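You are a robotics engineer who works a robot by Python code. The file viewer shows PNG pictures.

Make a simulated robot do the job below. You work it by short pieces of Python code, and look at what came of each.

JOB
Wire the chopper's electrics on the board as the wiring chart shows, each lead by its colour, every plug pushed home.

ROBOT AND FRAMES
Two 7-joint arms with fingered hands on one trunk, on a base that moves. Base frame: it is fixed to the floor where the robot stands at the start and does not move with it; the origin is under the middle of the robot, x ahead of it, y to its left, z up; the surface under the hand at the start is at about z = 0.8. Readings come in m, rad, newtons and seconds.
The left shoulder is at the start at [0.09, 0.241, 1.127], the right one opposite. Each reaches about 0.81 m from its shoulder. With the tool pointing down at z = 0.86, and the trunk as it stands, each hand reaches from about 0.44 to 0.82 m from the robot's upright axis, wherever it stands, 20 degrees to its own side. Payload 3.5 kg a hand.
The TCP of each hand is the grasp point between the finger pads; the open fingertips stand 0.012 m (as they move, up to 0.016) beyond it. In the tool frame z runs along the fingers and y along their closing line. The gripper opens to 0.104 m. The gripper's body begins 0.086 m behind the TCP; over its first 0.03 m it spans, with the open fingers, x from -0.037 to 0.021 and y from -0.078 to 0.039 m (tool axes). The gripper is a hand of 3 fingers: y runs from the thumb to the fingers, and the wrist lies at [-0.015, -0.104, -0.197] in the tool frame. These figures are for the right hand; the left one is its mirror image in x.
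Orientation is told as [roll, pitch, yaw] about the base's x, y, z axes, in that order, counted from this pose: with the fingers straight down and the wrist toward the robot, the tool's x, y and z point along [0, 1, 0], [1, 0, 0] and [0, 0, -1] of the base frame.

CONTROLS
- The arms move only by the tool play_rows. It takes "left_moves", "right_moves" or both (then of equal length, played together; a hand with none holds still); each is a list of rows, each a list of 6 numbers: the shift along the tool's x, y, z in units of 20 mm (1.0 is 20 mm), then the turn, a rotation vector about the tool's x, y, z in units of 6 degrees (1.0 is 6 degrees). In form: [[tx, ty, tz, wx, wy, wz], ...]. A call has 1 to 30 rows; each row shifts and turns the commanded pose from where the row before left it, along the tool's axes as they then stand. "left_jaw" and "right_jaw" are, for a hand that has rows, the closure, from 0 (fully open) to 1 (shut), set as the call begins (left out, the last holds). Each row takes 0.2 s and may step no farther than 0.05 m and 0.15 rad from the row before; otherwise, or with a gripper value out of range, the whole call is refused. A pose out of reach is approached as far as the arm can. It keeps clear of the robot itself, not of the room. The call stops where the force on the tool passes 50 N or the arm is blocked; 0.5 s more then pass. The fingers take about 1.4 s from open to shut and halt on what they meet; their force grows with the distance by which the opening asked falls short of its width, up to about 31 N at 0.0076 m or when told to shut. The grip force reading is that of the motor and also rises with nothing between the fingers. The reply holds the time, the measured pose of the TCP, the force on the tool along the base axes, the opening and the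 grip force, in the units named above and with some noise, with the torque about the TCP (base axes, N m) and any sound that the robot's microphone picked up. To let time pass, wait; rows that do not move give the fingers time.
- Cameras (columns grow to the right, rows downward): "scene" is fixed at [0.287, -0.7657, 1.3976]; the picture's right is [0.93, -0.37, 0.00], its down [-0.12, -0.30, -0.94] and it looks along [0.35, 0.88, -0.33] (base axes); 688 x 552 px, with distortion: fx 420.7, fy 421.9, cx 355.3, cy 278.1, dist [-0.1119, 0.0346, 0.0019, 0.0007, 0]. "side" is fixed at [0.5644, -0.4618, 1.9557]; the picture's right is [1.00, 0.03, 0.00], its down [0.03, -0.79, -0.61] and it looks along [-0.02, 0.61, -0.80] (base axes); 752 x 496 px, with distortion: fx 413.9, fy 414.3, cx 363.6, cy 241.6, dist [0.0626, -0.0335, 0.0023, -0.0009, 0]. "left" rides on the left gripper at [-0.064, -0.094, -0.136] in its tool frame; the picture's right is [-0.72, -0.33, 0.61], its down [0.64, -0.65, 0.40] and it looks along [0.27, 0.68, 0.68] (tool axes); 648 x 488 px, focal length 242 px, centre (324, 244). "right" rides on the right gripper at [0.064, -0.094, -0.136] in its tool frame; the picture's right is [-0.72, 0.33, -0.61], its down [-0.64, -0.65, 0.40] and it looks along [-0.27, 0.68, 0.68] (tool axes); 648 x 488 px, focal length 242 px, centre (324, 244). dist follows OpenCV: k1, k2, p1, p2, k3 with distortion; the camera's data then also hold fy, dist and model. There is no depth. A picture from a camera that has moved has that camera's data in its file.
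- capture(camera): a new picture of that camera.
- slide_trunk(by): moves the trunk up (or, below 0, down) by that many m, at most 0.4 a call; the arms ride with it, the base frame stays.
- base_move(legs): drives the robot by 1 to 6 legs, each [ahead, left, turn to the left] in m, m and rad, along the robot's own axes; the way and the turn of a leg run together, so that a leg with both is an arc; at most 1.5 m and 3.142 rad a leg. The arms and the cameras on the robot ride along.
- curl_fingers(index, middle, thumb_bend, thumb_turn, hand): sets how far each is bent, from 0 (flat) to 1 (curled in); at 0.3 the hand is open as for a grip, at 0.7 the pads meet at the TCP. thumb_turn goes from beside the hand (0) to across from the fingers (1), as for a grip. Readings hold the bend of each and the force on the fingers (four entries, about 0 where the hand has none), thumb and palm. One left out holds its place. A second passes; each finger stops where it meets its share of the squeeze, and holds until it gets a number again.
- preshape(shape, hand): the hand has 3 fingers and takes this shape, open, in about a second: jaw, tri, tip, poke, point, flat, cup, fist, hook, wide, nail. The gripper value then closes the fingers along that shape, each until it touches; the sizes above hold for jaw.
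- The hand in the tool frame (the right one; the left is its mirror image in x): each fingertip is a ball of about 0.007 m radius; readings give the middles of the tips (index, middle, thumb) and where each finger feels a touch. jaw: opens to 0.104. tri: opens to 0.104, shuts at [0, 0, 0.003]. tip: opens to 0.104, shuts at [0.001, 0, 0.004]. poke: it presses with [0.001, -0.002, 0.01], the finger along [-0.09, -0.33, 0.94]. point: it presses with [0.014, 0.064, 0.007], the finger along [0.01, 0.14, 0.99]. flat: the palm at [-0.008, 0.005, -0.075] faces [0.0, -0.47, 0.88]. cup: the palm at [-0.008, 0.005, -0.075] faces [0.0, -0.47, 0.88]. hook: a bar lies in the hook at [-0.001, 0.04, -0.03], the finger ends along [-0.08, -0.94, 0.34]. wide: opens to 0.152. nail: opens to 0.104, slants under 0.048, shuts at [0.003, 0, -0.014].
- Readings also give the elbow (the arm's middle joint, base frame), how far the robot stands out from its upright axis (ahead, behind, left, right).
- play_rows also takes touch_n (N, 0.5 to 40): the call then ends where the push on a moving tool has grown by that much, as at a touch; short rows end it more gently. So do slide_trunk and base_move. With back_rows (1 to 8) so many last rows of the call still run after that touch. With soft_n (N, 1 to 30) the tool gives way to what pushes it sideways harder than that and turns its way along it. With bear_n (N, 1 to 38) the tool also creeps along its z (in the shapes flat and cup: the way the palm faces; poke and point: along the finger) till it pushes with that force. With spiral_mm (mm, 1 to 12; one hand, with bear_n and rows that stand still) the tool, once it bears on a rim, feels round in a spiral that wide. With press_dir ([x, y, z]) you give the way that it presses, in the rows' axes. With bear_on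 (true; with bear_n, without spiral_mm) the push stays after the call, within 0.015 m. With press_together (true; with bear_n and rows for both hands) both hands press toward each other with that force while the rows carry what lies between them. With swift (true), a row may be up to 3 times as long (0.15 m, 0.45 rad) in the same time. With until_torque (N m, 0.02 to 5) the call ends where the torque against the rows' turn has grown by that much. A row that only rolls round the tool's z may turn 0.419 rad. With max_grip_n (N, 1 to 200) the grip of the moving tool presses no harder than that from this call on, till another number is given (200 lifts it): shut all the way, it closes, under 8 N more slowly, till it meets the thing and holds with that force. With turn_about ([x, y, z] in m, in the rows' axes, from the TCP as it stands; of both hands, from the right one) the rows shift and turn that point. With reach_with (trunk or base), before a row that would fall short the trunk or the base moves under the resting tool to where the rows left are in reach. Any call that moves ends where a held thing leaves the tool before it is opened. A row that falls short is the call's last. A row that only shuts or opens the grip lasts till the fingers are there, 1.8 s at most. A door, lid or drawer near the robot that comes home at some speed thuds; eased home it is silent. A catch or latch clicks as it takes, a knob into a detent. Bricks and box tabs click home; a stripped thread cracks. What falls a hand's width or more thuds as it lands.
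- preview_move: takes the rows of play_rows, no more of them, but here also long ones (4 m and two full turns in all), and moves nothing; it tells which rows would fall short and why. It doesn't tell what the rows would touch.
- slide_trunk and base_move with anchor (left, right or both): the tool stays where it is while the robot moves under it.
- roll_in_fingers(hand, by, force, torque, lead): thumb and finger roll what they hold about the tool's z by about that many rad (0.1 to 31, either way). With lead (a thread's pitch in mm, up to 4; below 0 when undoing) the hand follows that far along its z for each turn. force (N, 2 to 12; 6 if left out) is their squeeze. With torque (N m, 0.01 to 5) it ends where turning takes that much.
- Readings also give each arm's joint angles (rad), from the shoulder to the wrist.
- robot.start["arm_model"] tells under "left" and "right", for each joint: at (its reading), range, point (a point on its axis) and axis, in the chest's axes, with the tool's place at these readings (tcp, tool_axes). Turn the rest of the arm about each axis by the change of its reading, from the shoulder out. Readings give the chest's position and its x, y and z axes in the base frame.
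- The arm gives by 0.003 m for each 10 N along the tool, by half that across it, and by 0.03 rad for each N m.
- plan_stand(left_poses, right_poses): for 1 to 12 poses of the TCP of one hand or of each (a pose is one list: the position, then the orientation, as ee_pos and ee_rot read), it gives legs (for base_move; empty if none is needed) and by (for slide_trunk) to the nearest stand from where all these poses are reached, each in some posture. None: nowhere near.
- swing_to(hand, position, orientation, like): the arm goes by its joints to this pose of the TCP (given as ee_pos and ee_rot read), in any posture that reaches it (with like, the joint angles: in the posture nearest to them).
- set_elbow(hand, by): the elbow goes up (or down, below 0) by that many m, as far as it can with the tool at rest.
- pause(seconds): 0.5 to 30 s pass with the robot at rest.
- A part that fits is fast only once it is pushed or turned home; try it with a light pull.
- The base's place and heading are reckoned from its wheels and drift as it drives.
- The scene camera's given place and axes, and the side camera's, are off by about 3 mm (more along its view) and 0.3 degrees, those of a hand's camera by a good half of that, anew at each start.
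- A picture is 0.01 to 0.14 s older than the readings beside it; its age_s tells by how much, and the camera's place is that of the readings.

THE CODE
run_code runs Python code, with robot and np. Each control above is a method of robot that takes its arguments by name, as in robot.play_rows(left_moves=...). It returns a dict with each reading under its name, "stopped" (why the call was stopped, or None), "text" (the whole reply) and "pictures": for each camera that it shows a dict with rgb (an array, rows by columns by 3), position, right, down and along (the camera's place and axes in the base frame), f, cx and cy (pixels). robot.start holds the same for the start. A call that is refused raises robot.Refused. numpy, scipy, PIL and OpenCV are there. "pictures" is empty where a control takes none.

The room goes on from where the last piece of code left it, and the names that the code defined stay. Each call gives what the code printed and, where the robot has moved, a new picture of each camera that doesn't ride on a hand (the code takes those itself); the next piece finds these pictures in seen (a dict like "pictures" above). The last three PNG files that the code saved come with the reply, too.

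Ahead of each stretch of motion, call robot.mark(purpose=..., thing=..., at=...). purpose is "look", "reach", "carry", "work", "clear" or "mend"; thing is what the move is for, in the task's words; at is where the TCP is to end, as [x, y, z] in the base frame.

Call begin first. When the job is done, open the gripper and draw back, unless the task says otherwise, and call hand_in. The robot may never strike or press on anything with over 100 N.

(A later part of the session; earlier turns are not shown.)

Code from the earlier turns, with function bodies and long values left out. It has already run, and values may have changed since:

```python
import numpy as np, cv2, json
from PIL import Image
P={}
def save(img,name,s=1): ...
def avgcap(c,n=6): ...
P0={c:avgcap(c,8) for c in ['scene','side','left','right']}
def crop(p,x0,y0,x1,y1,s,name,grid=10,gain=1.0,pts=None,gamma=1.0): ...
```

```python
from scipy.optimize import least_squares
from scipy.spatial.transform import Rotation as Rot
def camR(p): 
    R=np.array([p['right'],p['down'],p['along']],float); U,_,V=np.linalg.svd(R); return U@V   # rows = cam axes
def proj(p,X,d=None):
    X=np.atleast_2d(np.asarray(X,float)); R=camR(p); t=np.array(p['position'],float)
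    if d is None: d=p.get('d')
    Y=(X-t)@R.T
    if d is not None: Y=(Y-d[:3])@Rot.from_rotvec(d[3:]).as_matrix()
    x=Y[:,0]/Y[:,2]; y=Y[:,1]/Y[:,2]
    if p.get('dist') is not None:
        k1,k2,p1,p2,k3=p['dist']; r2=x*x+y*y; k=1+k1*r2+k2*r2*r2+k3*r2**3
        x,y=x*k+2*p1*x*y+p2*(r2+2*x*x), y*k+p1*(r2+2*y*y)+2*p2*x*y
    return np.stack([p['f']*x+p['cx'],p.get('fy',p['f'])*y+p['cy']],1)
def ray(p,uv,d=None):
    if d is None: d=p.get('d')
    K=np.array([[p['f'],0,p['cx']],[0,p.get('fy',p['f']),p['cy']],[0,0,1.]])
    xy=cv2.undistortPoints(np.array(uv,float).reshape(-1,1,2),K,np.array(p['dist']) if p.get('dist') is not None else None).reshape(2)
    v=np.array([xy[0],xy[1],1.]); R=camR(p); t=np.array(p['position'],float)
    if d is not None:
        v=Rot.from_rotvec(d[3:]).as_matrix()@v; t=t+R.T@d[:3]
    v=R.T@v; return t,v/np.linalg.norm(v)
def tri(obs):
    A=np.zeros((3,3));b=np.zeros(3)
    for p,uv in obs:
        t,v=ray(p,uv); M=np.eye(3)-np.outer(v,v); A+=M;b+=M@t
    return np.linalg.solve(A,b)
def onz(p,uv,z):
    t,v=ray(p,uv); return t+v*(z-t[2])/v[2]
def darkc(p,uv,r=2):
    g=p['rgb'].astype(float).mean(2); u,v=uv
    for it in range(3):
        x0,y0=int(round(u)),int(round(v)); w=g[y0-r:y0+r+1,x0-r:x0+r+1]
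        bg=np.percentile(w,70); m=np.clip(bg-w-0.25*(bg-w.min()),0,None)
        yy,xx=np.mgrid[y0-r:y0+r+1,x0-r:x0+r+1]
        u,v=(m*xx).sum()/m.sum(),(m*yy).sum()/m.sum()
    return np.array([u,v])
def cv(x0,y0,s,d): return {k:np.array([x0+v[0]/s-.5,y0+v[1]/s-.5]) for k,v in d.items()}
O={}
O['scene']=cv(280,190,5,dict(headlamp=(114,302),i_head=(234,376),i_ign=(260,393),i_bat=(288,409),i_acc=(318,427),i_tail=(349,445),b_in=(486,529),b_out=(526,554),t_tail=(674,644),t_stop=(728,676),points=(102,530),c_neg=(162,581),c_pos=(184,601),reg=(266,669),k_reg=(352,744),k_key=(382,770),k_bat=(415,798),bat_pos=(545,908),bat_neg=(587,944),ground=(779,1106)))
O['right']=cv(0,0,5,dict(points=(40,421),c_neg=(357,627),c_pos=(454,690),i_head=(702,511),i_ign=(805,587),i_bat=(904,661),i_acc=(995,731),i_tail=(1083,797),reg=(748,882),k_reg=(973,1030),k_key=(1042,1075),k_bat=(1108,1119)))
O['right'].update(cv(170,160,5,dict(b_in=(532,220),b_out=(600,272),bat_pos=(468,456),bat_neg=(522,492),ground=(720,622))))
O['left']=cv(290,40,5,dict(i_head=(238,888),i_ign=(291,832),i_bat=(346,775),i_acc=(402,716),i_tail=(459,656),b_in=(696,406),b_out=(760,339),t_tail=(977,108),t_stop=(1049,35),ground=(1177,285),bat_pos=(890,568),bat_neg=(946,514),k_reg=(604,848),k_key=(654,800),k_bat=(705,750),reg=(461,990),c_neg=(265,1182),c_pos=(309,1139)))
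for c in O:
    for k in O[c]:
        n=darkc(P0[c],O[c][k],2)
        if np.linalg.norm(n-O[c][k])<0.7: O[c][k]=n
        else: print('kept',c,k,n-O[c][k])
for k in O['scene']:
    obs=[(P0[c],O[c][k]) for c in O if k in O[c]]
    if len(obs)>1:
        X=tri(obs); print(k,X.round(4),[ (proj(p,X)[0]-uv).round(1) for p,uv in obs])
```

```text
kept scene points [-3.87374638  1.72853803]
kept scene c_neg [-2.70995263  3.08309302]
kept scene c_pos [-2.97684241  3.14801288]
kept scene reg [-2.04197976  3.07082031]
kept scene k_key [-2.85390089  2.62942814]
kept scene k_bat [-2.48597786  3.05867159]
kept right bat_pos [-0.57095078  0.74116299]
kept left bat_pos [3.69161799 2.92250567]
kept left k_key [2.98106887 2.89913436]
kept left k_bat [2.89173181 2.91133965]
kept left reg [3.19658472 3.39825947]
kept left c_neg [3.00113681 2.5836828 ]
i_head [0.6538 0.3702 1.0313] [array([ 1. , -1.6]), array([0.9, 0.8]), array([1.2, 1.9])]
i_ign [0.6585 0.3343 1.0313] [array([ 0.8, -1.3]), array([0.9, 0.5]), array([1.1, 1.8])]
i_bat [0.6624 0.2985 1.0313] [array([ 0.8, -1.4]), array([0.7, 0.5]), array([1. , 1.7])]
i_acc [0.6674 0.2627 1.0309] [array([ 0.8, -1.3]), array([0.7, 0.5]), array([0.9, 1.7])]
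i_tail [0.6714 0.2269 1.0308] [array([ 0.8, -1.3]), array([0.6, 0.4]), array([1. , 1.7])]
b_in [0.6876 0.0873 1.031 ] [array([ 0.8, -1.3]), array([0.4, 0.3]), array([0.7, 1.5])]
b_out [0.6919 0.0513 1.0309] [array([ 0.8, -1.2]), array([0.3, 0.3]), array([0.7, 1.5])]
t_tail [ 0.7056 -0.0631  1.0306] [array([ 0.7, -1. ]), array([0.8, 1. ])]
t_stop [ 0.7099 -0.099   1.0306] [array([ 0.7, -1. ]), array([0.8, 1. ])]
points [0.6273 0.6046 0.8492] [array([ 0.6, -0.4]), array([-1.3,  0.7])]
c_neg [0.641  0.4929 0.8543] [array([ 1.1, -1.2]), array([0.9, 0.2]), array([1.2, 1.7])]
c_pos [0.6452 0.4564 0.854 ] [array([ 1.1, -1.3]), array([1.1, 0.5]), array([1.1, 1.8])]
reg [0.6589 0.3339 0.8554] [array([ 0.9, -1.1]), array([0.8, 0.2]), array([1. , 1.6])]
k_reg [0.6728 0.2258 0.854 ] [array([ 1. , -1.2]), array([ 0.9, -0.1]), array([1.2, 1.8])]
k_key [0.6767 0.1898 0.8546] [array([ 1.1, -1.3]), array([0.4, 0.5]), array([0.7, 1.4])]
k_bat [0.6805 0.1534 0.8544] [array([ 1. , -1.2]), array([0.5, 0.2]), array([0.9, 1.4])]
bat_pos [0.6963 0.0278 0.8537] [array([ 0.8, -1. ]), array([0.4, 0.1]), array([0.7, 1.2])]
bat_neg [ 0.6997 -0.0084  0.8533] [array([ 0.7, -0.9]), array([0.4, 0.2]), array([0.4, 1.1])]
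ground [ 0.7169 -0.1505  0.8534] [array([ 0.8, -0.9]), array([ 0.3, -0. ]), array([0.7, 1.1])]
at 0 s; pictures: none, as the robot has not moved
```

```python
T={}
T['side']=cv(270,150,6,dict(blue1=(627,679),blue2=(705,675),yellow1=(350,1075),yellow2=(425,1027)))
T['side'].update(cv(270,320,6,dict(red1=(514,92),pink1=(645,318),pink2=(751,291),purple1=(336,402),purple2=(422,343),teal1=(100,548),teal2=(102,660))))
T['right']=cv(0,0,5,dict(blue1=(590,1053),blue2=(664,993)))
T['right'].update(cv(170,160,5,dict(red1=(174,703),red2=(257,638),pink1=(434,716),pink2=(459,630),purple2=(345,915),purple1=(350,1022),teal1=(341,1329),teal2=(437,1357))))
T['left']=cv(290,40,5,dict(blue2=(532,1077),blue1=(585,1122),pink2=(1097,597),pink1=(1212,617),red2=(1060,778),red1=(1122,849)))
T['scene']=cv(280,190,5,dict(blue1=(137,775),blue2=(205,761),yellow2=(70,1008),purple2=(190,1218)))
names=list(O['scene'].keys()); tn=sorted({k for c in T for k in T[c]})
tn=[k for k in tn if sum(k in T[c] for c in T)>1]
cams=['scene','side','left','right']
upper=[k for k in names if k[:2] in('i_','b_','t_') or k=='headlamp']
def holeX(b,s,k):
    x0,th,zu,zl=b
    return np.array([x0-np.sin(th)*s,np.cos(th)*s,zu if k in upper else zl])
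def res(v,ret=False):
    D={c:v[6*i:6*i+6] for i,c in enumerate(cams)}
    b=v[24:28]; s=v[28:28+len(names)]; zt=v[28+len(names)]; xy=v[29+len(names):].reshape(-1,2)
    H={k:holeX(b,s[i],k) for i,k in enumerate(names)}
    TT={k:np.r_[xy[i],zt] for i,k in enumerate(tn)}
    r=[]
    for c in O:
        for k in O[c]: r+=list((proj(P0[c],H[k],D[c])[0]-O[c][k])/0.25)
    for c in T:
        for k in T[c]:
            if k in TT: r+=list((proj(P0[c],TT[k],D[c])[0]-T[c][k])/0.6)
    for c in cams:
        f=1 if c in('scene','side') else 0.6
        r+=list(D[c][:3]/(np.array([.002,.002,.004])*f))+list(D[c][3:]/(0.004*f))
    if ret: return D,b,H,TT,s
    return np.array(r)
v0=np.r_[np.zeros(24),0.698,0.118,1.031,0.854,[0.6 if k=='headlamp' else tri([(P0[c],O[c][k]) for c in O if k in O[c]])[1] for k in names],0.806,np.ravel([tri([(P0[c],T[c][k]) for c in T if k in T[c]])[:2] for k in tn])]
sol=least_squares(res,v0,loss='soft_l1')
D0,b0,H,TT,s0=res(sol.x,True)
print(np.sqrt(np.mean(sol.fun**2)),b0)
for c in cams: print(c,(D0[c][:3]*1000).round(1),np.degrees(D0[c][3:]).round(2))
for i,k in enumerate(names): print(k,H[k].round(4),round(s0[i],4))
for k in TT: print(k,TT[k].round(4))
for c in cams: P0[c]['d']=D0[c]
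def ortho(p,z,xr,yr,res_=0.001,name=None,gain=1.3,pts=None,grid=0.05):
    xs=np.arange(xr[1],xr[0],-res_); ys=np.arange(yr[1],yr[0],-res_)
    X,Y=np.meshgrid(xs,ys,indexing='ij')
    W=np.stack([X.ravel(),Y.ravel(),np.full(X.size,z)],1)
    uv=proj(p,W).astype(np.float32)
    back=((W-np.array(p['position']))@np.array(p['along']))<0.01; uv[back]=-10
    a=cv2.remap(p['rgb'].astype(np.float32),uv[:,0].reshape(X.shape),uv[:,1].reshape(X.shape),cv2.INTER_CUBIC)
    a=np.ascontiguousarray(np.clip(a*gain,0,255).astype(np.uint8))
    if grid:
        for x in np.arange(np.ceil(xr[0]/grid)*grid,xr[1],grid):
            r=int(round((xr[1]-x)/res_)); cv2.line(a,(0,r),(8,r),(0,255,255),1); cv2.putText(a,'%.2f'%x,(10,r+4),cv2.FONT_HERSHEY_SIMPLEX,0.4,(0,255,255),1)
        for y in np.arange(np.ceil(yr[0]/grid)*grid,yr[1],grid):
            c=int(round((yr[1]-y)/res_)); cv2.line(a,(c,0),(c,8),(0,255,255),1); cv2.putText(a,'%.2f'%y,(c-14,20),cv2.FONT_HERSHEY_SIMPLEX,0.4,(0,255,255),1)
    if pts is not None:
        for q in pts: cv2.drawMarker(a,(int(round((yr[1]-q[1])/res_)),int(round((xr[1]-q[0])/res_))),(0,255,0),cv2.MARKER_CROSS,9,1)
    if name: Image.fromarray(a).save(name)
    return a
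zt=list(TT.values())[0][2]
ortho(P0['side'],zt,(0.28,0.85),(-0.45,0.92),0.001,'a.png')
ortho(P0['right'],zt,(0.28,0.85),(-0.45,0.92),0.001,'b.png')
ortho(P0['left'],zt,(0.28,0.85),(-0.45,0.92),0.001,'c.png');
```

```text
0.5253347779431435 [0.69956382 0.11642296 1.03171346 0.85610099]
scene [-0.  -0.7  2.9] [0.18 0.2  0.12]
side [ 0.2  0.5 -0.9] [-0.05  0.09 -0.02]
left [ 0.4  1.7 -0.3] [-0.14  0.14 -0.24]
right [ 1.  -0.3  1. ] [0.02 0.11 0.07]
headlamp [0.6341 0.5598 1.0317] 0.5636
i_head [0.6562 0.3705 1.0317] 0.373
i_ign [0.6605 0.3343 1.0317] 0.3366
i_bat [0.6647 0.2985 1.0317] 0.3005
i_acc [0.6689 0.2624 1.0317] 0.2642
i_tail [0.6731 0.2265 1.0317] 0.2281
b_in [0.6894 0.0869 1.0317] 0.0874
b_out [0.6936 0.0509 1.0317] 0.0513
t_tail [ 0.7069 -0.0626  1.0317] -0.063
t_stop [ 0.7111 -0.0985  1.0317] -0.0992
points [0.6296 0.5984 0.8561] 0.6024
c_neg [0.6421 0.4916 0.8561] 0.4949
c_pos [0.6463 0.4555 0.8561] 0.4586
reg [0.6606 0.3336 0.8561] 0.3359
k_reg [0.6732 0.2251 0.8561] 0.2266
k_key [0.6775 0.1891 0.8561] 0.1904
k_bat [0.6817 0.1529 0.8561] 0.154
bat_pos [0.6964 0.0274 0.8561] 0.0276
bat_neg [ 0.7006 -0.0086  0.8561] -0.0087
ground [ 0.7171 -0.1503  0.8561] -0.1513
blue1 [0.5768 0.3276 0.8034]
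blue2 [0.6203 0.3332 0.8034]
pink1 [ 0.5908 -0.0457  0.8034]
pink2 [ 0.6397 -0.0314  0.8034]
purple1 [ 0.4501 -0.0887  0.8034]
purple2 [ 0.4869 -0.0608  0.8034]
red1 [0.5233 0.0623 0.8034]
red2 [0.5706 0.0506 0.8034]
teal1 [ 0.3526 -0.1527  0.8034]
teal2 [ 0.3598 -0.1983  0.8034]
yellow2 [0.478  0.1091 0.8034]
at 0 s; pictures: a.png, b.png, c.png
```

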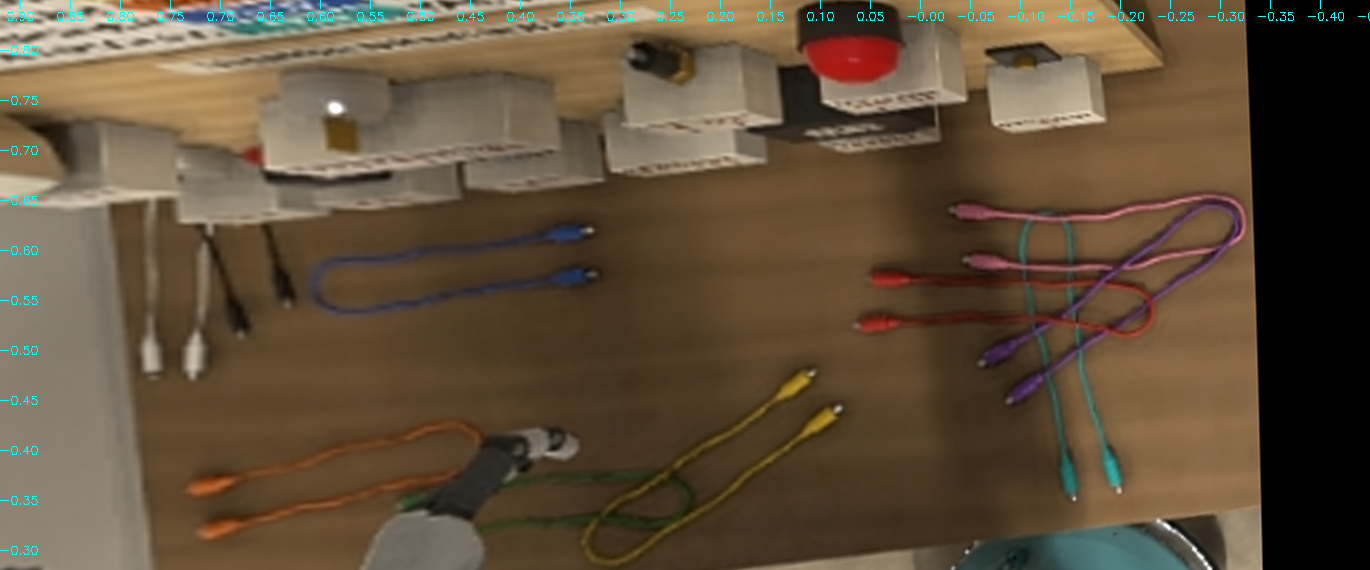

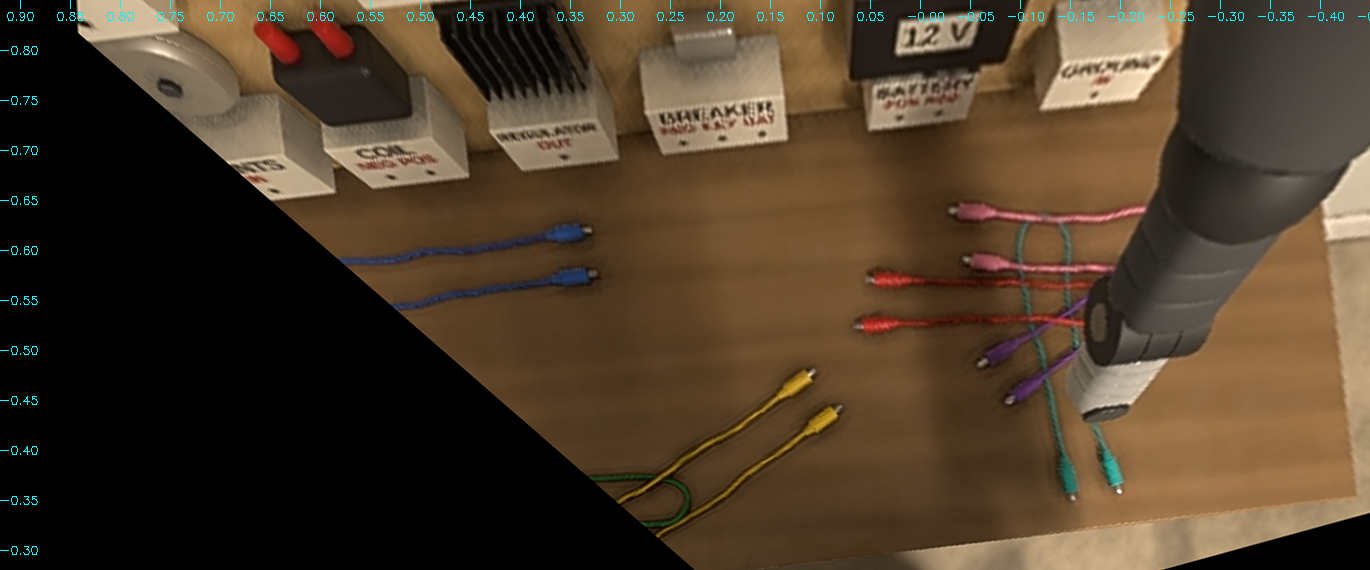

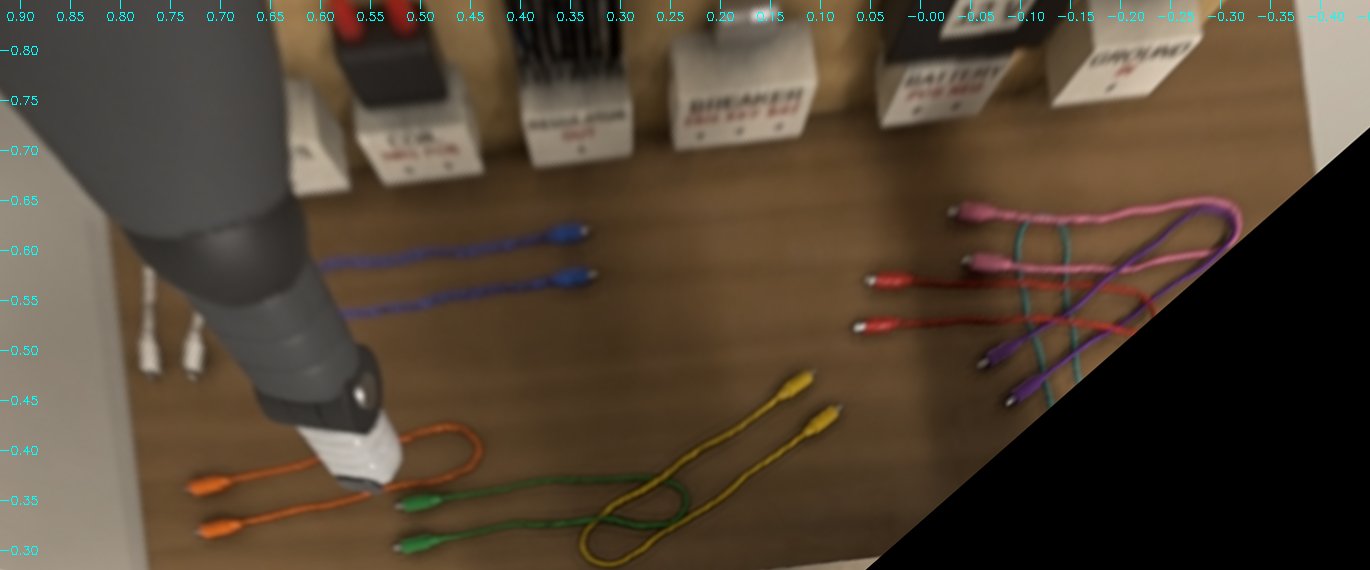

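```python
TH=b0[1]; NB=np.array([np.cos(TH),np.sin(TH),0]); SB=np.array([-np.sin(TH),np.cos(TH),0]); OB=np.array([b0[0],0,0]); UP=np.array([0,0,1.])
def front(p,dn,sr,zr,res_=0.001,name=None,gain=1.3,pts=None,grid=0.05):
    ss=np.arange(sr[1],sr[0],-res_); zs=np.arange(zr[1],zr[0],-res_)
    Z,S=np.meshgrid(zs,ss,indexing='ij')
    W=OB+dn*NB+S.ravel()[:,None]*SB+Z.ravel()[:,None]*UP
    uv=proj(p,W).astype(np.float32)
    back=((W-np.array(p['position']))@np.array(p['along']))<0.01; uv[back]=-10
    a=cv2.remap(p['rgb'].astype(np.float32),uv[:,0].reshape(Z.shape),uv[:,1].reshape(Z.shape),cv2.INTER_CUBIC)
    a=np.ascontiguousarray(np.clip(a*gain,0,255).astype(np.uint8))
    if grid:
        for x in np.arange(np.ceil(zr[0]/grid)*grid,zr[1],grid):
            r=int(round((zr[1]-x)/res_)); cv2.line(a,(0,r),(8,r),(0,255,255),1); cv2.putText(a,'%.2f'%x,(10,r+4),cv2.FONT_HERSHEY_SIMPLEX,0.4,(0,255,255),1)
        for y in np.arange(np.ceil(sr[0]/grid)*grid,sr[1],grid):
            c=int(round((sr[1]-y)/res_)); cv2.line(a,(c,0),(c,8),(0,255,255),1); cv2.putText(a,'%.2f'%y,(c-14,20),cv2.FONT_HERSHEY_SIMPLEX,0.4,(0,255,255),1)
    if pts is not None:
        for q in pts: cv2.drawMarker(a,(int(round((sr[1]-(q-OB)@SB)/res_)),int(round((zr[1]-q[2])/res_))),(0,255,0),cv2.MARKER_CROSS,5,1)
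    if name: Image.fromarray(a).save(name)
    return a
A=[front(P0[c],0,(-0.25,0.72),(0.79,1.17),0.0007) for c in ['right','scene']]
Image.fromarray(np.vstack(A)).save('a.png')
A=[ortho(P0['right'],zt,(0.41,0.50),(0.06,0.17),0.0002,grid=0.01),ortho(P0['right'],zt,(0.55,0.64),(0.30,0.41),0.0002,grid=0.01)]
B=[ortho(P0['right'],zt,(0.335,0.425),(-0.23,-0.12),0.0002,grid=0.01),ortho(P0['right'],zt,(0.50,0.59),(-0.02,0.09),0.0002,grid=0.01)]
h=min(a.shape[0] for a in A+B); w=min(a.shape[1] for a in A+B)
Image.fromarray(np.vstack([np.hstack([a[:h,:w] for a in A]),np.hstack([a[:h,:w] for a in B])])).save('b.png')
crop(P0['scene'],170,280,340,420,7,'c.png',gain=1.4)
```

```text
at 0 s; pictures: a.png, b.png, c.png
```

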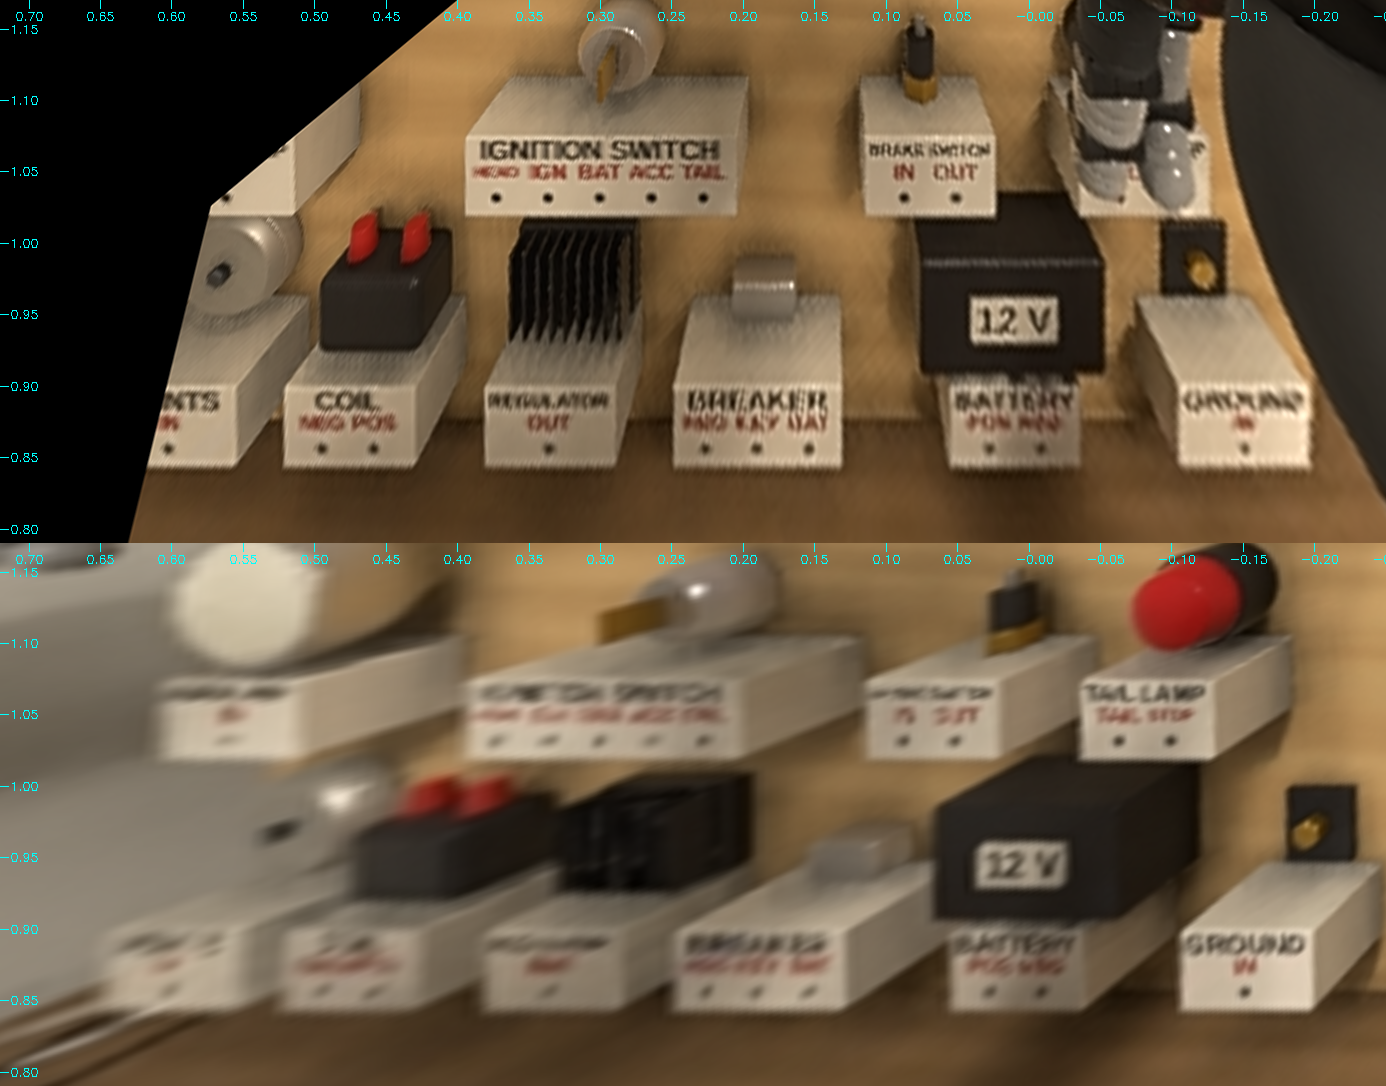

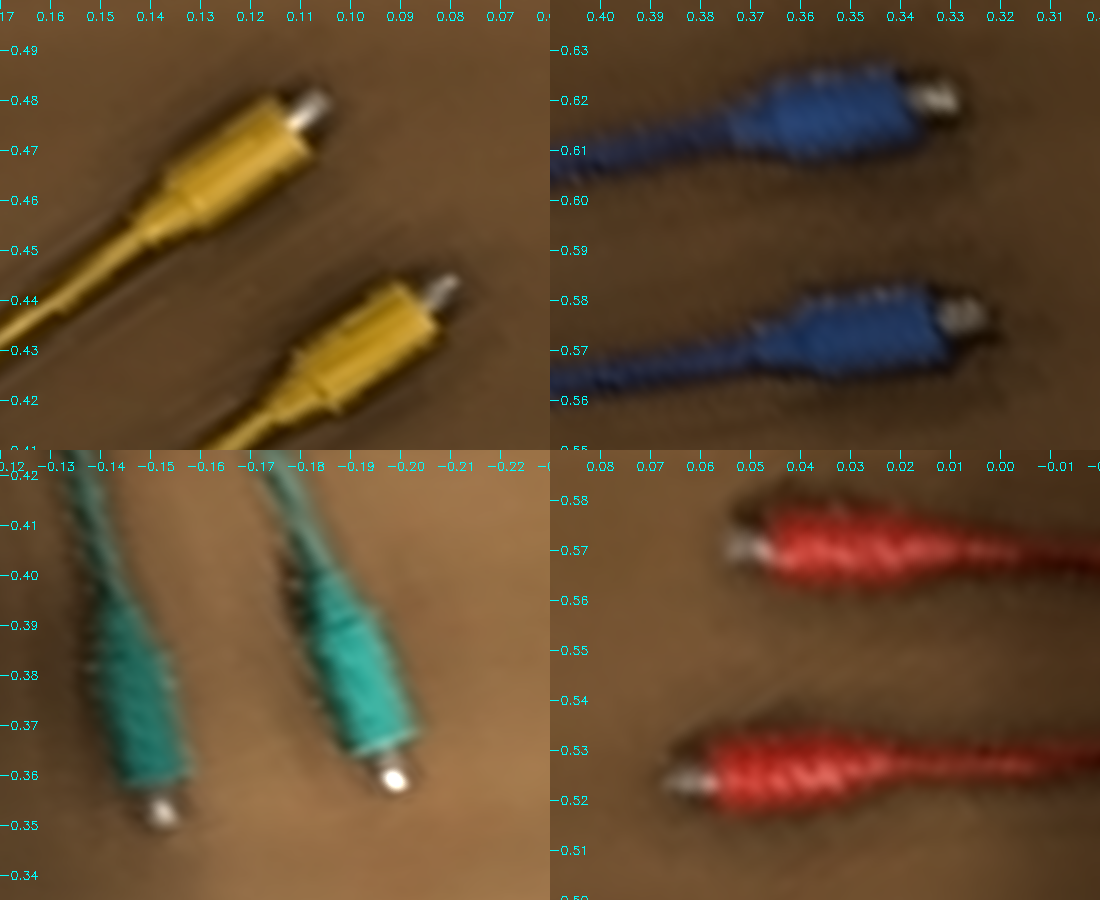

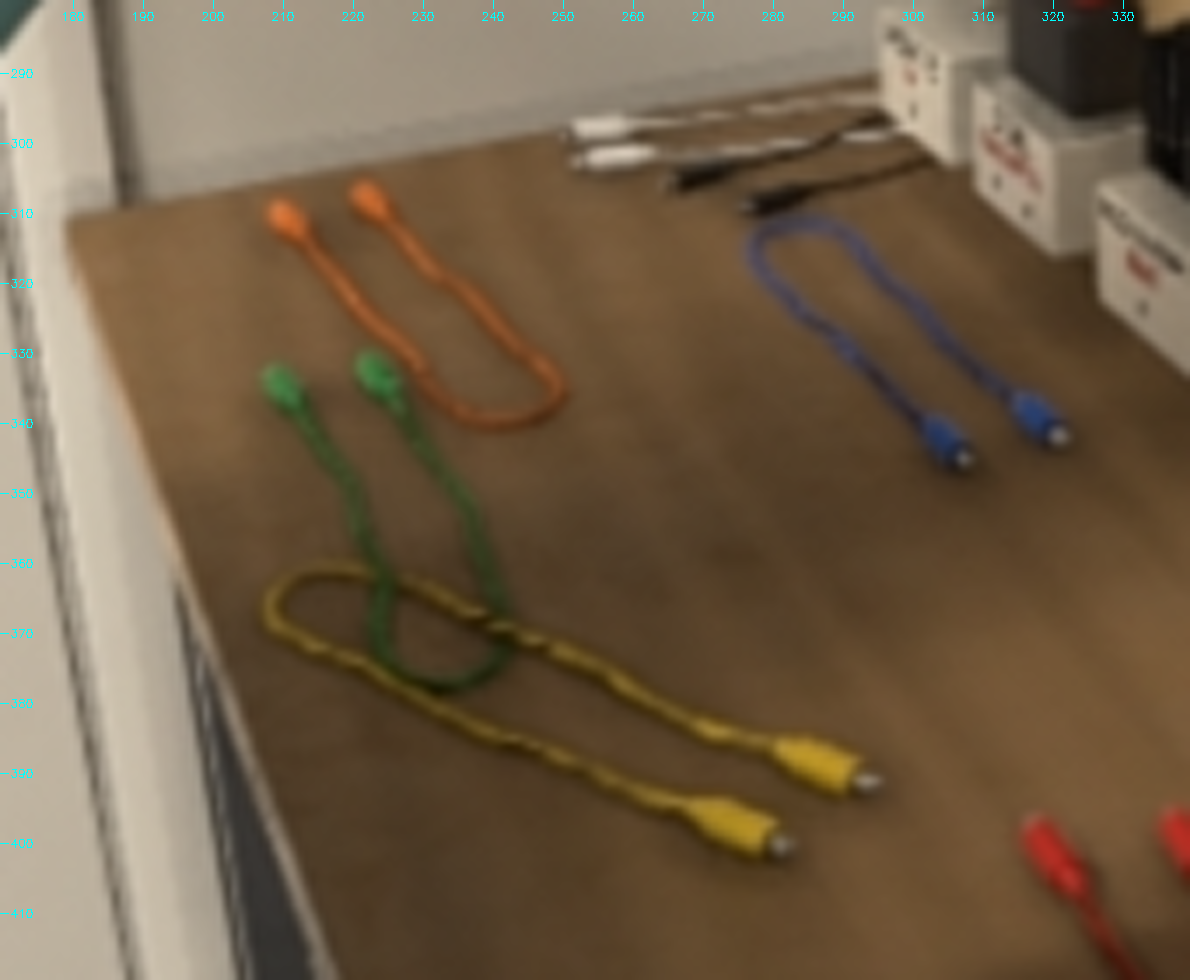

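```python
AM=robot.start['arm_model']
R0=np.array([[0,1,0],[1,0,0],[0,0,-1.]]).T   # columns = tool axes at zero orientation
def rpy2R(r): return Rot.from_euler('xyz',r).as_matrix()@R0
def R2rpy(R): return Rot.from_matrix(R@R0.T).as_euler('xyz')
def rotm(ax,a):
    x,y,z=ax; K=np.array([[0,-z,y],[z,0,-x],[-y,x,0]]); return np.eye(3)+np.sin(a)*K+(1-np.cos(a))*K@K
class Arm:
    def __init__(s,h):
        m=AM[h]; s.h=h; s.q0=np.array(m['at']); s.lim=np.array(m['range']); s.pt=np.array(m['point']); s.ax=np.array(m['axis']); s.ax/=np.linalg.norm(s.ax,axis=1)[:,None]
        s.tcp=np.array(m['tcp']); U,_,V=np.linalg.svd(np.array(m['tool_axes']).T); s.Rt=U@V
    def fk(s,q):
        R=np.eye(3);t=np.zeros(3);P=[];A=[]
        for i in range(7):
            P.append(R@s.pt[i]+t);A.append(R@s.ax[i])
            Ri=rotm(s.ax[i],q[i]-s.q0[i]); t=t+R@(s.pt[i]-Ri@s.pt[i]); R=R@Ri
        return R@s.tcp+t,R@s.Rt,np.array(P),np.array(A)
    def ik(s,p,R,q,it=60,null=0.0,marg=0.02):
        q=q.copy(); mid=s.lim.mean(1); hw=(s.lim[:,1]-s.lim[:,0])/2
        for k in range(it):
            pp,RR,P,A=s.fk(q); e=np.r_[p-pp,0.25*Rot.from_matrix(R@RR.T).as_rotvec()]
            J=np.vstack([np.cross(A,pp-P).T,0.25*A.T])
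            Ji=J.T@np.linalg.inv(J@J.T+2e-4*np.eye(6)); dq=Ji@e
            if null and k<it-8:
                u=(q-mid)/hw; dq+=(np.eye(7)-Ji@J)@(-null*u**5)
            n=np.abs(dq).max()
            if n>0.4: dq*=0.4/n
            q=np.clip(q+dq,s.lim[:,0]+marg,s.lim[:,1]-marg)
            if not null and np.linalg.norm(e)<1e-4: break
        pp,RR,P,A=s.fk(q)
        return q,np.linalg.norm(np.r_[p-pp,0.25*Rot.from_matrix(R@RR.T).as_rotvec()])
    def margin(s,q): return np.minimum(q-s.lim[:,0],s.lim[:,1]-q)
ARM={h:Arm(h) for h in('left','right')}
CH0=(np.array(robot.start['chest position']),np.array(robot.start['chest axes']).T)
def toolR(h,cfg,phi,alpha,rho=0.0):
    sg=(1 if cfg=='B' else -1)*(1 if h=='right' else -1)
    d=np.array([np.cos(phi),np.sin(phi),0]); z=np.sin(alpha)*d-np.cos(alpha)*UP; x=sg*(np.cos(alpha)*d+np.sin(alpha)*UP)
    return rotm(d,rho)@np.stack([x,np.cross(z,x),z],1)
for h in ARM:
    a=ARM[h]; p,R,P_,A_=a.fk(a.q0); print(h,'shoulder',P_[1],'elbow',P_[3],'wrist',P_[5],'wrist in tool',R.T@(P_[5]-p),'J7 axis',R.T@A_[6])
    p,R,P_,A_=a.fk(np.array([0,0,0,0.04,0,0,0])); print(p.round(3),R.round(2),P_.round(3),A_.round(2))
print(robot.start['text'][-600:])
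r=robot.preview_move(right_moves=[[0,5,10,0,0,0],[0,5,10,0,0,0]]); print(r)
print(robot.plan_stand(right_poses=[[0.7,-0.15,0.86]+list(R2rpy(toolR('right','B',TH,0.7)))]))
```

```text
left shoulder [0.02   0.2405 0.    ] elbow [-0.0595  0.4821  0.1646] wrist [0.0835 0.3565 0.3698] wrist in tool [ 0.01508652 -0.10449058 -0.19721086] J7 axis [ 1.26451760e-05 -6.01821581e-01 -7.98630568e-01]
[ 0.005  0.225 -0.803] [[-0.    0.82 -0.57]
 [ 1.    0.   -0.  ]
 [ 0.   -0.57 -0.82]] [[ 0.02   0.174  0.   ]
 [ 0.02   0.24   0.   ]
 [ 0.02   0.24  -0.091]
 [ 0.049  0.241 -0.302]
 [ 0.024  0.241 -0.392]
 [ 0.031  0.241 -0.581]
 [ 0.033  0.241 -0.636]] [[ 0.   -1.    0.  ]
 [ 1.    0.   -0.  ]
 [ 0.   -0.    1.  ]
 [ 0.   -1.   -0.  ]
 [-0.04 -0.    1.  ]
 [ 0.   -1.   -0.  ]
 [-0.04 -0.    1.  ]]
right shoulder [ 0.02   -0.2405  0.    ] elbow [ 0.1862 -0.2274  0.253 ] wrist [0.1623 0.0204 0.3809] wrist in tool [-0.0151719  -0.10441132 -0.19730309] J7 axis [3.12704214e-05 6.01812165e-01 7.98637663e-01]
[ 0.005 -0.225 -0.803] [[ 0.    0.82 -0.57]
 [ 1.   -0.    0.  ]
 [-0.   -0.57 -0.82]] [[ 0.02  -0.174  0.   ]
 [ 0.02  -0.24   0.   ]
 [ 0.02  -0.241 -0.091]
 [ 0.049 -0.241 -0.302]
 [ 0.024 -0.241 -0.392]
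 [ 0.031 -0.241 -0.581]
 [ 0.033 -0.241 -0.636]] [[ 0.   -1.    0.  ]
 [-1.    0.    0.  ]
 [-0.    0.   -1.  ]
 [-0.   -1.   -0.  ]
 [ 0.04  0.   -1.  ]
 [-0.   -1.   -0.  ]
 [ 0.04  0.   -1.  ]]
r_width: 0.1038
right_finger_force: 0.2
right_shape: jaw
right_bend: [0.3, 0.3, 0.3, 0.97]
right_finger forces: [0.0, 0.1, 0.1, 0.0, 0.0, 0.0]
right_fingertips: [[0.0065, 0.0584, 0.0033], [-0.0107, 0.0594, 0.0044], [-0.0004, -0.059, 0.0011]]
right_joint angles: [2.527, 0.045, -1.216, 1.386, -1.518, 1.944, -1.77]
right_elbow: [0.3024, -0.2295, 1.3409]
trunk travel left (down, up): [-0.225, 0.529]
robot x, y, heading: [0.0003, 0.0, -0.002]
stands out: [0.484, 0.24, 0.559, 0.303]
chest position: [0.0705, -0.0001, 1.1323]
chest axes: [[0.9807, 0.0, -0.1953], [0.0, 1.0, 0.0], [0.1953, 0.0, 0.9807]]
{'stopped': None, 'text': 'every row is in reach\nright fingertips at the last pose, as now bent (base frame): [[0.665, 0.042, 0.872], [0.666, 0.025, 0.871], [0.548, 0.036, 0.873]]', 'every row is in reach': '', 'right fingertips at the last pose, as now bent (base frame)': [[0.665, 0.042, 0.872], [0.666, 0.025, 0.871], [0.548, 0.036, 0.873]], 'pictures': {}}
{'stopped': None, 'text': 'legs: []\nby: -0.1', 'legs': [], 'by': -0.1, 'pictures': {}}
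at 0 s; pictures: scene, side
```

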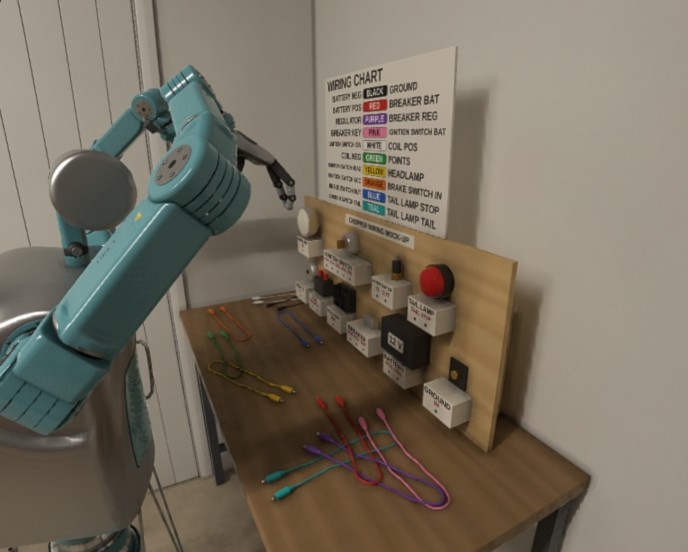

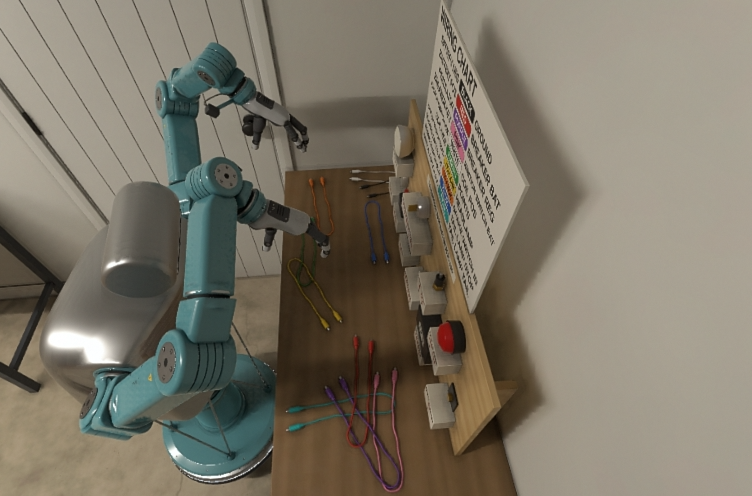

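```python
for uv in [(30,296),(100,289),(270,275)]: print('floor/wall',onz(P0['side'],uv,0).round(3))
for uv in [(285,171),(390,165),(272,490),(515,490)]: print('table',onz(P0['side'],uv,0.796).round(3))
print('table corner',onz(P0['scene'],(590,475),0.796).round(3),onz(P0['scene'],(180,311),0.796).round(3))
PL=dict(white1=(0.495,0.770,180),white2=(0.495,0.725,175),black1=(0.532,0.683,-160),black2=(0.562,0.635,-163),orange1=(0.363,0.715,100),orange2=(0.321,0.706,100),green1=(0.347,0.504,100),green2=(0.306,0.505,100),blue1=(0.574,0.347,-82),blue2=(0.616,0.352,-82),yellow1=(0.431,0.096,-55),yellow2=(0.467,0.122,-55),red1=(0.525,0.044,92),red2=(0.57,0.033,90),pink1=(0.588,-0.063,85),pink2=(0.638,-0.05,85),purple1=(0.46,-0.105,123),purple2=(0.497,-0.077,123),teal1=(0.372,-0.149,-168),teal2=(0.379,-0.192,-163))
rng=np.random.default_rng(0)
def chest_at(bx,by,bth=0,ch=None):
    c,R=CH0 if ch is None else ch; Rz=rotm(UP,bth); return np.array([bx,by,0])+Rz@c,Rz@R
# analytic sweep over the elbow's swivel
def allik(h,p,R,ch,n=36):
    a=ARM[h]; c,Rc=ch; p=Rc.T@(p-c); R=Rc.T@R
    _,Rz0,P_,A_=a.fk(np.zeros(7)); S=P_[1]; E0=P_[3]; W0=P_[5]; tcp0=a.fk(np.zeros(7))[0]
    W=p+R@(Rz0.T@(W0-tcp0)); L=np.linalg.norm(W-S)
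    q4s=np.linspace(0.3,a.lim[3,1],120); ws=np.array([E0+rotm(A_[3],t)@(W0-E0)-S for t in q4s]); Ls=np.linalg.norm(ws,axis=1)
    if L>Ls.max() or L<Ls.min(): return []
    q4=np.interp(-L,-Ls,q4s); w=E0+rotm(A_[3],q4)@(W0-E0)-S; u=(W-S)/L
    Ra=Rot.align_vectors([u],[w/np.linalg.norm(w)])[0].as_matrix(); out=[]
    sg=1 if h=='left' else -1
    for sw in np.linspace(0,2*np.pi,n,endpoint=False):
        Rs=rotm(u,sw)@Ra
        e=Rot.from_matrix(Rs).as_euler('YXZ')
        for (e1,e2,e3) in [e,(e[0]+np.pi,np.pi-e[1],e[2]+np.pi)]:
            wr=lambda x:(x+np.pi)%(2*np.pi)-np.pi
            q1,q2,q3=wr(-e1),wr(sg*e2),wr(sg*e3)
            if not(a.lim[0,0]<q1<a.lim[0,1] and a.lim[1,0]<q2<a.lim[1,1] and a.lim[2,0]<q3<a.lim[2,1]): continue
            Rw=(Rs@rotm(A_[3],q4)).T@R@Rz0.T
            f=Rot.from_matrix(Rw).as_euler('ZYZ')
            for (f1,f2,f3) in [f,(f[0]+np.pi,-f[1],f[2]+np.pi)]:
                q=np.array([q1,q2,q3,q4,wr(sg*f1),-f2,wr(sg*f3)])
                if a.margin(q).min()>0: out.append((q,c+Rc@(S+Rs@(E0-S)),S+Rs@(E0-S)))
    return out
h='right'; p=np.array([0.55,0.04,0.805]); R=toolR(h,'B',np.radians(90),0.6)
sols=allik(h,p,R,CH0); print(len(sols))
for q,e,_ in sols[:40:5]:
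    pp,RR,_,_=ARM[h].fk(q); print(q.round(2),(CH0[0]+CH0[1]@pp-p).round(4),Rot.from_matrix(CH0[1]@RR@R.T).magnitude().round(3),e.round(2))
```

```text
floor/wall [-1.222  0.612  0.   ]
floor/wall [-0.88   0.663  0.   ]
floor/wall [0.007 0.775 0.   ]
table [0.211 0.766 0.796]
table [0.634 0.816 0.796]
table [ 0.344 -0.329  0.796]
table [ 0.923 -0.31   0.796]
table corner [ 0.929 -0.376  0.796] [0.217 0.764 0.796]
27
Traceback (most recent call last):
  File "code8", line 35, in <module>
    pp,RR,_,_=ARM[h].fk(q); print(q.round(2),(CH0[0]+CH0[1]@pp-p).round(4),Rot.from_matrix(CH0[1]@RR@R.T).magnitude().round(3),e.round(2))
                                                                           ^^^^^^^^^^^^^^^^^^^^^^^^^^^^^^^^^^^^^^^^^^^^^^^^
AttributeError: 'float' object has no attribute 'round'
at 0 s; pictures: none, as the robot has not moved
```

```python
ZT=0.7962
def nsz(X): X=np.atleast_2d(X); return np.stack([(X-OB)@NB,(X-OB)@SB,X[:,2]],1)
def W_(n,s,z): return OB+n*NB+s*SB+z*UP
BOX=[((0,-0.198,0.843),(0.06,-0.105,0.902)),((0,-0.055,0.843),(0.06,0.075,0.99)),((0,0.13,0.843),(0.06,0.25,0.902)),((0,0.29,0.843),(0.06,0.382,0.902)),((0,0.43,0.843),(0.06,0.523,0.902)),((0,0.555,0.843),(0.06,0.65,0.902)),
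 ((0.018,0.15,0.9),(0.06,0.645,0.99)),
 ((0,-0.128,1.018),(0.06,-0.034,1.15)),((0,0.023,1.018),(0.06,0.116,1.077)),((0.01,0.05,1.07),(0.06,0.09,1.14)),((0,0.204,1.018),(0.06,0.396,1.077)),((-0.005,0.27,1.07),(0.06,0.33,1.14)),((0,0.515,1.018),(0.06,0.612,1.18)),
 ((0.06,-0.245,0.79),(0.12,0.70,1.2)),((0.06,-0.02,1.2),(0.12,0.52,1.65)),
 ((-3,0.84,0),(1,1.2,3)),((-0.395,-0.42,0.72),(0.2,0.82,ZT)),((0.2,-2,0),(0.5,2,3))]
BLO=np.array([b[0] for b in BOX]);BHI=np.array([b[1] for b in BOX])
def envd(X,skip_table=False):
    Y=nsz(X)[:,None,:]; d=np.maximum(BLO-Y,Y-BHI); o=np.linalg.norm(np.maximum(d,0),axis=2)+np.minimum(d.max(2),0)
    if skip_table: o[:,-2]=1
    return o.min(1)
HS=np.array([[0.064,-0.094,-0.136,0.026],[0.045,-0.095,-0.155,0.025],[-0.015,-0.104,-0.197,0.05],[-0.015,-0.075,-0.16,0.042],[-0.01,-0.045,-0.115,0.032],[-0.008,-0.015,-0.10,0.03],[-0.005,0.01,-0.09,0.026],[-0.003,0.025,-0.065,0.021],[0,-0.04,-0.065,0.022],[0,-0.027,-0.035,0.012],[0.003,0.028,-0.035,0.014]])
def handsph(h,p,R):
    S=HS.copy()
    if h=='left': S[:,0]*=-1
    return p+S[:,:3]@R.T,S[:,3]
def handclear(h,p,R):
    X,r=handsph(h,p,R); return (envd(X)-r).min()
def armpts(h,q,ch):
    _,_,P_,_=ARM[h].fk(q); S,E,W=P_[1],P_[3],P_[5]
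    X=np.array([S+(E-S)*t for t in(0.35,0.7,1)]+[E+(W-E)*t for t in(.25,.5,.75,1)])
    return X,ch[0]+X@ch[1].T
def torsod(Xc):  # distance to a rough torso + head, chest axes
    d=np.maximum(np.array([-0.13,-0.15,-0.45])-Xc,Xc-np.array([0.14,0.15,0.08])); a=np.linalg.norm(np.maximum(d,0),axis=1)+np.minimum(d.max(1),0)
    b=np.linalg.norm(Xc-np.array([0.02,0,0.2]),axis=1)-0.11
    return np.minimum(a,b)
def score(h,q,ch):
    Xc,X=armpts(h,q,ch); m=ARM[h].margin(q); m[3]=min(q[3]-0.45,ARM[h].lim[3,1]-q[3])+0.1
    return min(m.min(),(envd(X)-0.055).min()*8,(torsod(Xc[1:])-0.05).min()*8)
def best(h,p,R,ch,n=24):
    s=[(score(h,q,ch),q,e) for q,e,_ in allik(h,p,R,ch,n)]
    return max(s,key=lambda t:t[0]) if s else (-1,None,None)
import time; t0=time.time()
stands=[(0,0,0),(0.03,0.15,0.116),(0.01,0.3,0.116),(0.0,0.42,0.116)]
al=np.radians(35)
print('stands',stands)
for k,(x,y,ph) in PL.items():
    line='%-8s'%k
    for h in('right','left'):
        for cfg in'BA':
            R=toolR(h,cfg,np.radians(ph),al); p=np.array([x,y,0.8065]); hc=handclear(h,p,R)
            sc=[best(h,p,R,chest_at(*b))[0] for b in stands]
            line+=' | %s%s %3d:'%(h[0],cfg,hc*1000)+''.join(' %4.2f'%s if s>0 else '   - ' for s in sc)
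    print(line)
for k in names:
    line='%-8s'%k
    for h in('right','left'):
        for cfg in'BA':
            R=toolR(h,cfg,TH,al); p=H[k]-0.015*NB; hc=handclear(h,p,R)
            sc=[best(h,p,R,chest_at(*b))[0] for b in stands]
            line+=' | %s%s %3d:'%(h[0],cfg,hc*1000)+''.join(' %4.2f'%s if s>0 else '   - ' for s in sc)
    print(line)
print(time.time()-t0)
```

```text
stands [(0, 0, 0), (0.03, 0.15, 0.116), (0.01, 0.3, 0.116), (0.0, 0.42, 0.116)]
white1   | rB -17:   -    -    -    -  | rA -90:   -    -    -    -  | lB -87:   -    -    -    -  | lA   2:   -    -    -    - 
white2   | rB -14:   -    -    -    -  | rA -35:   -    -    -    -  | lB -30:   -    -    -    -  | lA -15:   -  0.03 0.03 0.03
black1   | rB -51:   -    -    -    -  | rA -32:   -    -    -    -  | lB -37:   -    -    -    -  | lA -63:   -    -    -    - 
black2   | rB -69:   -    -    -    -  | rA -11:   -    -    -    -  | lB -19:   -    -    -    -  | lA -55:   -    -    -    - 
orange1  | rB  26:   -    -    -  0.20 | rA  23:   -    -    -    -  | lB  26: 0.30 0.20 0.03 0.04 | lA  23: 0.89 0.40 0.20   - 
orange2  | rB  26:   -    -    -  0.19 | rA  23:   -    -    -    -  | lB  26: 0.66 0.23   -    -  | lA  23: 0.82 0.28   -    - 
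green1   | rB  26:   -    -  0.25 0.22 | rA  23:   -    -  0.32 0.72 | lB  26: 0.22 0.28 0.34 0.18 | lA  23: 0.24   -  0.21 0.10
green2   | rB  26:   -    -    -    -  | rA  23:   -    -  0.35 0.74 | lB  26: 0.19 0.33 0.39 0.28 | lA  23: 0.15   -    -    - 
blue1    | rB -48:   -    -    -    -  | rA  23:   -    -  0.29 0.43 | lB  26: 0.87 0.80 0.54 0.42 | lA -49:   -    -    -    - 
blue2    | rB -54:   -    -    -    -  | rA   0:   -    -  0.22 0.46 | lB   1: 0.84 0.84 0.65 0.42 | lA -55:   -    -    -    - 
yellow1  | rB  26:   -  0.23 0.27 0.20 | rA  23: 0.20 0.15   -  0.12 | lB  26: 0.23 0.08   -    -  | lA  23: 0.78 0.71 0.20   - 
yellow2  | rB  26:   -  0.13 0.21 0.17 | rA  23: 0.13 0.29 0.19 0.20 | lB  26: 0.30 0.29 0.04   -  | lA  23: 0.95 0.73 0.23   - 
red1     | rB  26: 0.81 0.45 0.68 0.87 | rA  22:   -  0.14 0.14   -  | lB  26:   -    -    -    -  | lA  23: 0.28   -    -    - 
red2     | rB  26: 0.84 0.61 0.84 0.87 | rA -15:   -    -    -    -  | lB   0:   -    -    -    -  | lA  23: 0.29   -    -    - 
pink1    | rB  26: 0.87 0.69 0.87 0.61 | rA  19:   -  0.11   -    -  | lB  20:   -    -    -    -  | lA  23:   -    -    -    - 
pink2    | rB  26: 0.87 0.87 0.87 0.32 | rA -24:   -    -    -    -  | lB -11:   -    -    -    -  | lA  23:   -    -    -    - 
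purple1  | rB  26: 0.74 0.73 0.87   -  | rA  23: 0.28 0.27 0.32   -  | lB  26:   -    -    -    -  | lA  23:   -    -    -    - 
purple2  | rB  26: 0.87 0.81 0.77   -  | rA  23:   -  0.22 0.19   -  | lB  26:   -    -    -    -  | lA  23:   -    -    -    - 
teal1    | rB  26: 0.67 0.58 0.30   -  | rA  23: 0.25 0.23 0.29 0.45 | lB  26: 0.48   -    -    -  | lA  23:   -    -    -    - 
teal2    | rB  26: 0.62 0.47 0.23   -  | rA  23: 0.19 0.11 0.38 0.49 | lB  26: 0.36   -    -    -  | lA  23:   -    -    -    - 
headlamp | rB  18:   -    -    -    -  | rA  23:   -    -  0.18 0.60 | lB  18: 0.52 0.33 0.37 0.30 | lA  23:   -  0.60 0.30 0.27
i_head   | rB  18:   -    -  0.08 0.38 | rA  23:   -  0.35 0.58 0.58 | lB  19: 0.32 0.33 0.08   -  | lA  23: 0.55 0.55 0.55 0.43
i_ign    | rB  14:   -    -  0.21 0.31 | rA  19:   -  0.47 0.62 0.62 | lB  18: 0.39 0.39   -    -  | lA  20: 0.67 0.67 0.67 0.29
i_bat    | rB  14:   -    -  0.33 0.39 | rA  19:   -  0.59 0.74 0.74 | lB  14: 0.34 0.32   -    -  | lA  19: 0.74 0.74 0.57 0.14
i_acc    | rB  18:   -    -  0.40 0.34 | rA  20:   -  0.70 0.81 0.81 | lB  14: 0.32 0.20   -    -  | lA  19: 0.62 0.62 0.46   - 
i_tail   | rB  18:   -  0.08 0.32 0.35 | rA  23:   -  0.71 0.71 0.71 | lB  17: 0.38 0.08   -    -  | lA  22: 0.58 0.58 0.33   - 
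b_in     | rB  18:   -  0.35 0.40 0.41 | rA  23: 0.45 0.58 0.58 0.58 | lB  18: 0.20   -    -    -  | lA  23: 0.75 0.37   -    - 
b_out    | rB  18:   -  0.34 0.35 0.46 | rA  23: 0.55 0.58 0.58 0.58 | lB  18: 0.11   -    -    -  | lA  23: 0.80 0.23   -    - 
t_tail   | rB  18: 0.32 0.40 0.44 0.66 | rA  23: 0.62 0.62 0.58   -  | lB  18:   -    -    -    -  | lA  23: 0.46   -    -    - 
t_stop   | rB  18: 0.39 0.35 0.55 0.69 | rA  23: 0.74 0.74 0.35   -  | lB  18:   -    -    -    -  | lA  23: 0.32   -    -    - 
points   | rB  18:   -    -    -    -  | rA  23:   -    -    -  0.49 | lB  17: 0.69 0.42 0.39 0.35 | lA  23:   -  0.62 0.49 0.30
c_neg    | rB  16:   -    -    -  0.14 | rA  23:   -    -  0.43 0.49 | lB  17: 0.49 0.46 0.37 0.11 | lA  23: 0.47 0.49 0.49 0.40
c_pos    | rB  16:   -    -    -  0.26 | rA  23:   -    -  0.49 0.49 | lB  16: 0.46 0.40 0.33   -  | lA  23: 0.49 0.49 0.49 0.39
reg      | rB  18:   -    -  0.26 0.42 | rA  23:   -  0.46 0.49 0.49 | lB  16: 0.40 0.36   -    -  | lA  23: 0.55 0.55 0.55 0.28
k_reg    | rB  16:   -  0.12 0.42 0.46 | rA  23:   -  0.49 0.49 0.49 | lB  18: 0.37 0.13   -    -  | lA  23: 0.49 0.49 0.31   - 
k_key    | rB  16:   -  0.24 0.38 0.40 | rA  23:   -  0.49 0.49 0.49 | lB  16: 0.42   -    -    -  | lA  23: 0.49 0.49 0.15   - 
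k_bat    | rB  16:   -  0.32 0.39 0.42 | rA  23: 0.19 0.49 0.49 0.49 | lB  16: 0.41   -    -    -  | lA  23: 0.49 0.49   -    - 
bat_pos  | rB  17:   -  0.35 0.42 0.55 | rA  23: 0.49 0.49 0.49 0.38 | lB  16:   -    -    -    -  | lA  23: 0.50 0.11   -    - 
bat_neg  | rB  16: 0.09 0.40 0.43 0.63 | rA  23: 0.49 0.49 0.49   -  | lB  16:   -    -    -    -  | lA  23: 0.49   -    -    - 
ground   | rB  16: 0.51 0.42 0.69 0.69 | rA  23: 0.67 0.83   -    -  | lB  18:   -    -    -    -  | lA  23:   -    -    -    - 
11.20486569404602
at 0 s; pictures: none, as the robot has not moved
```

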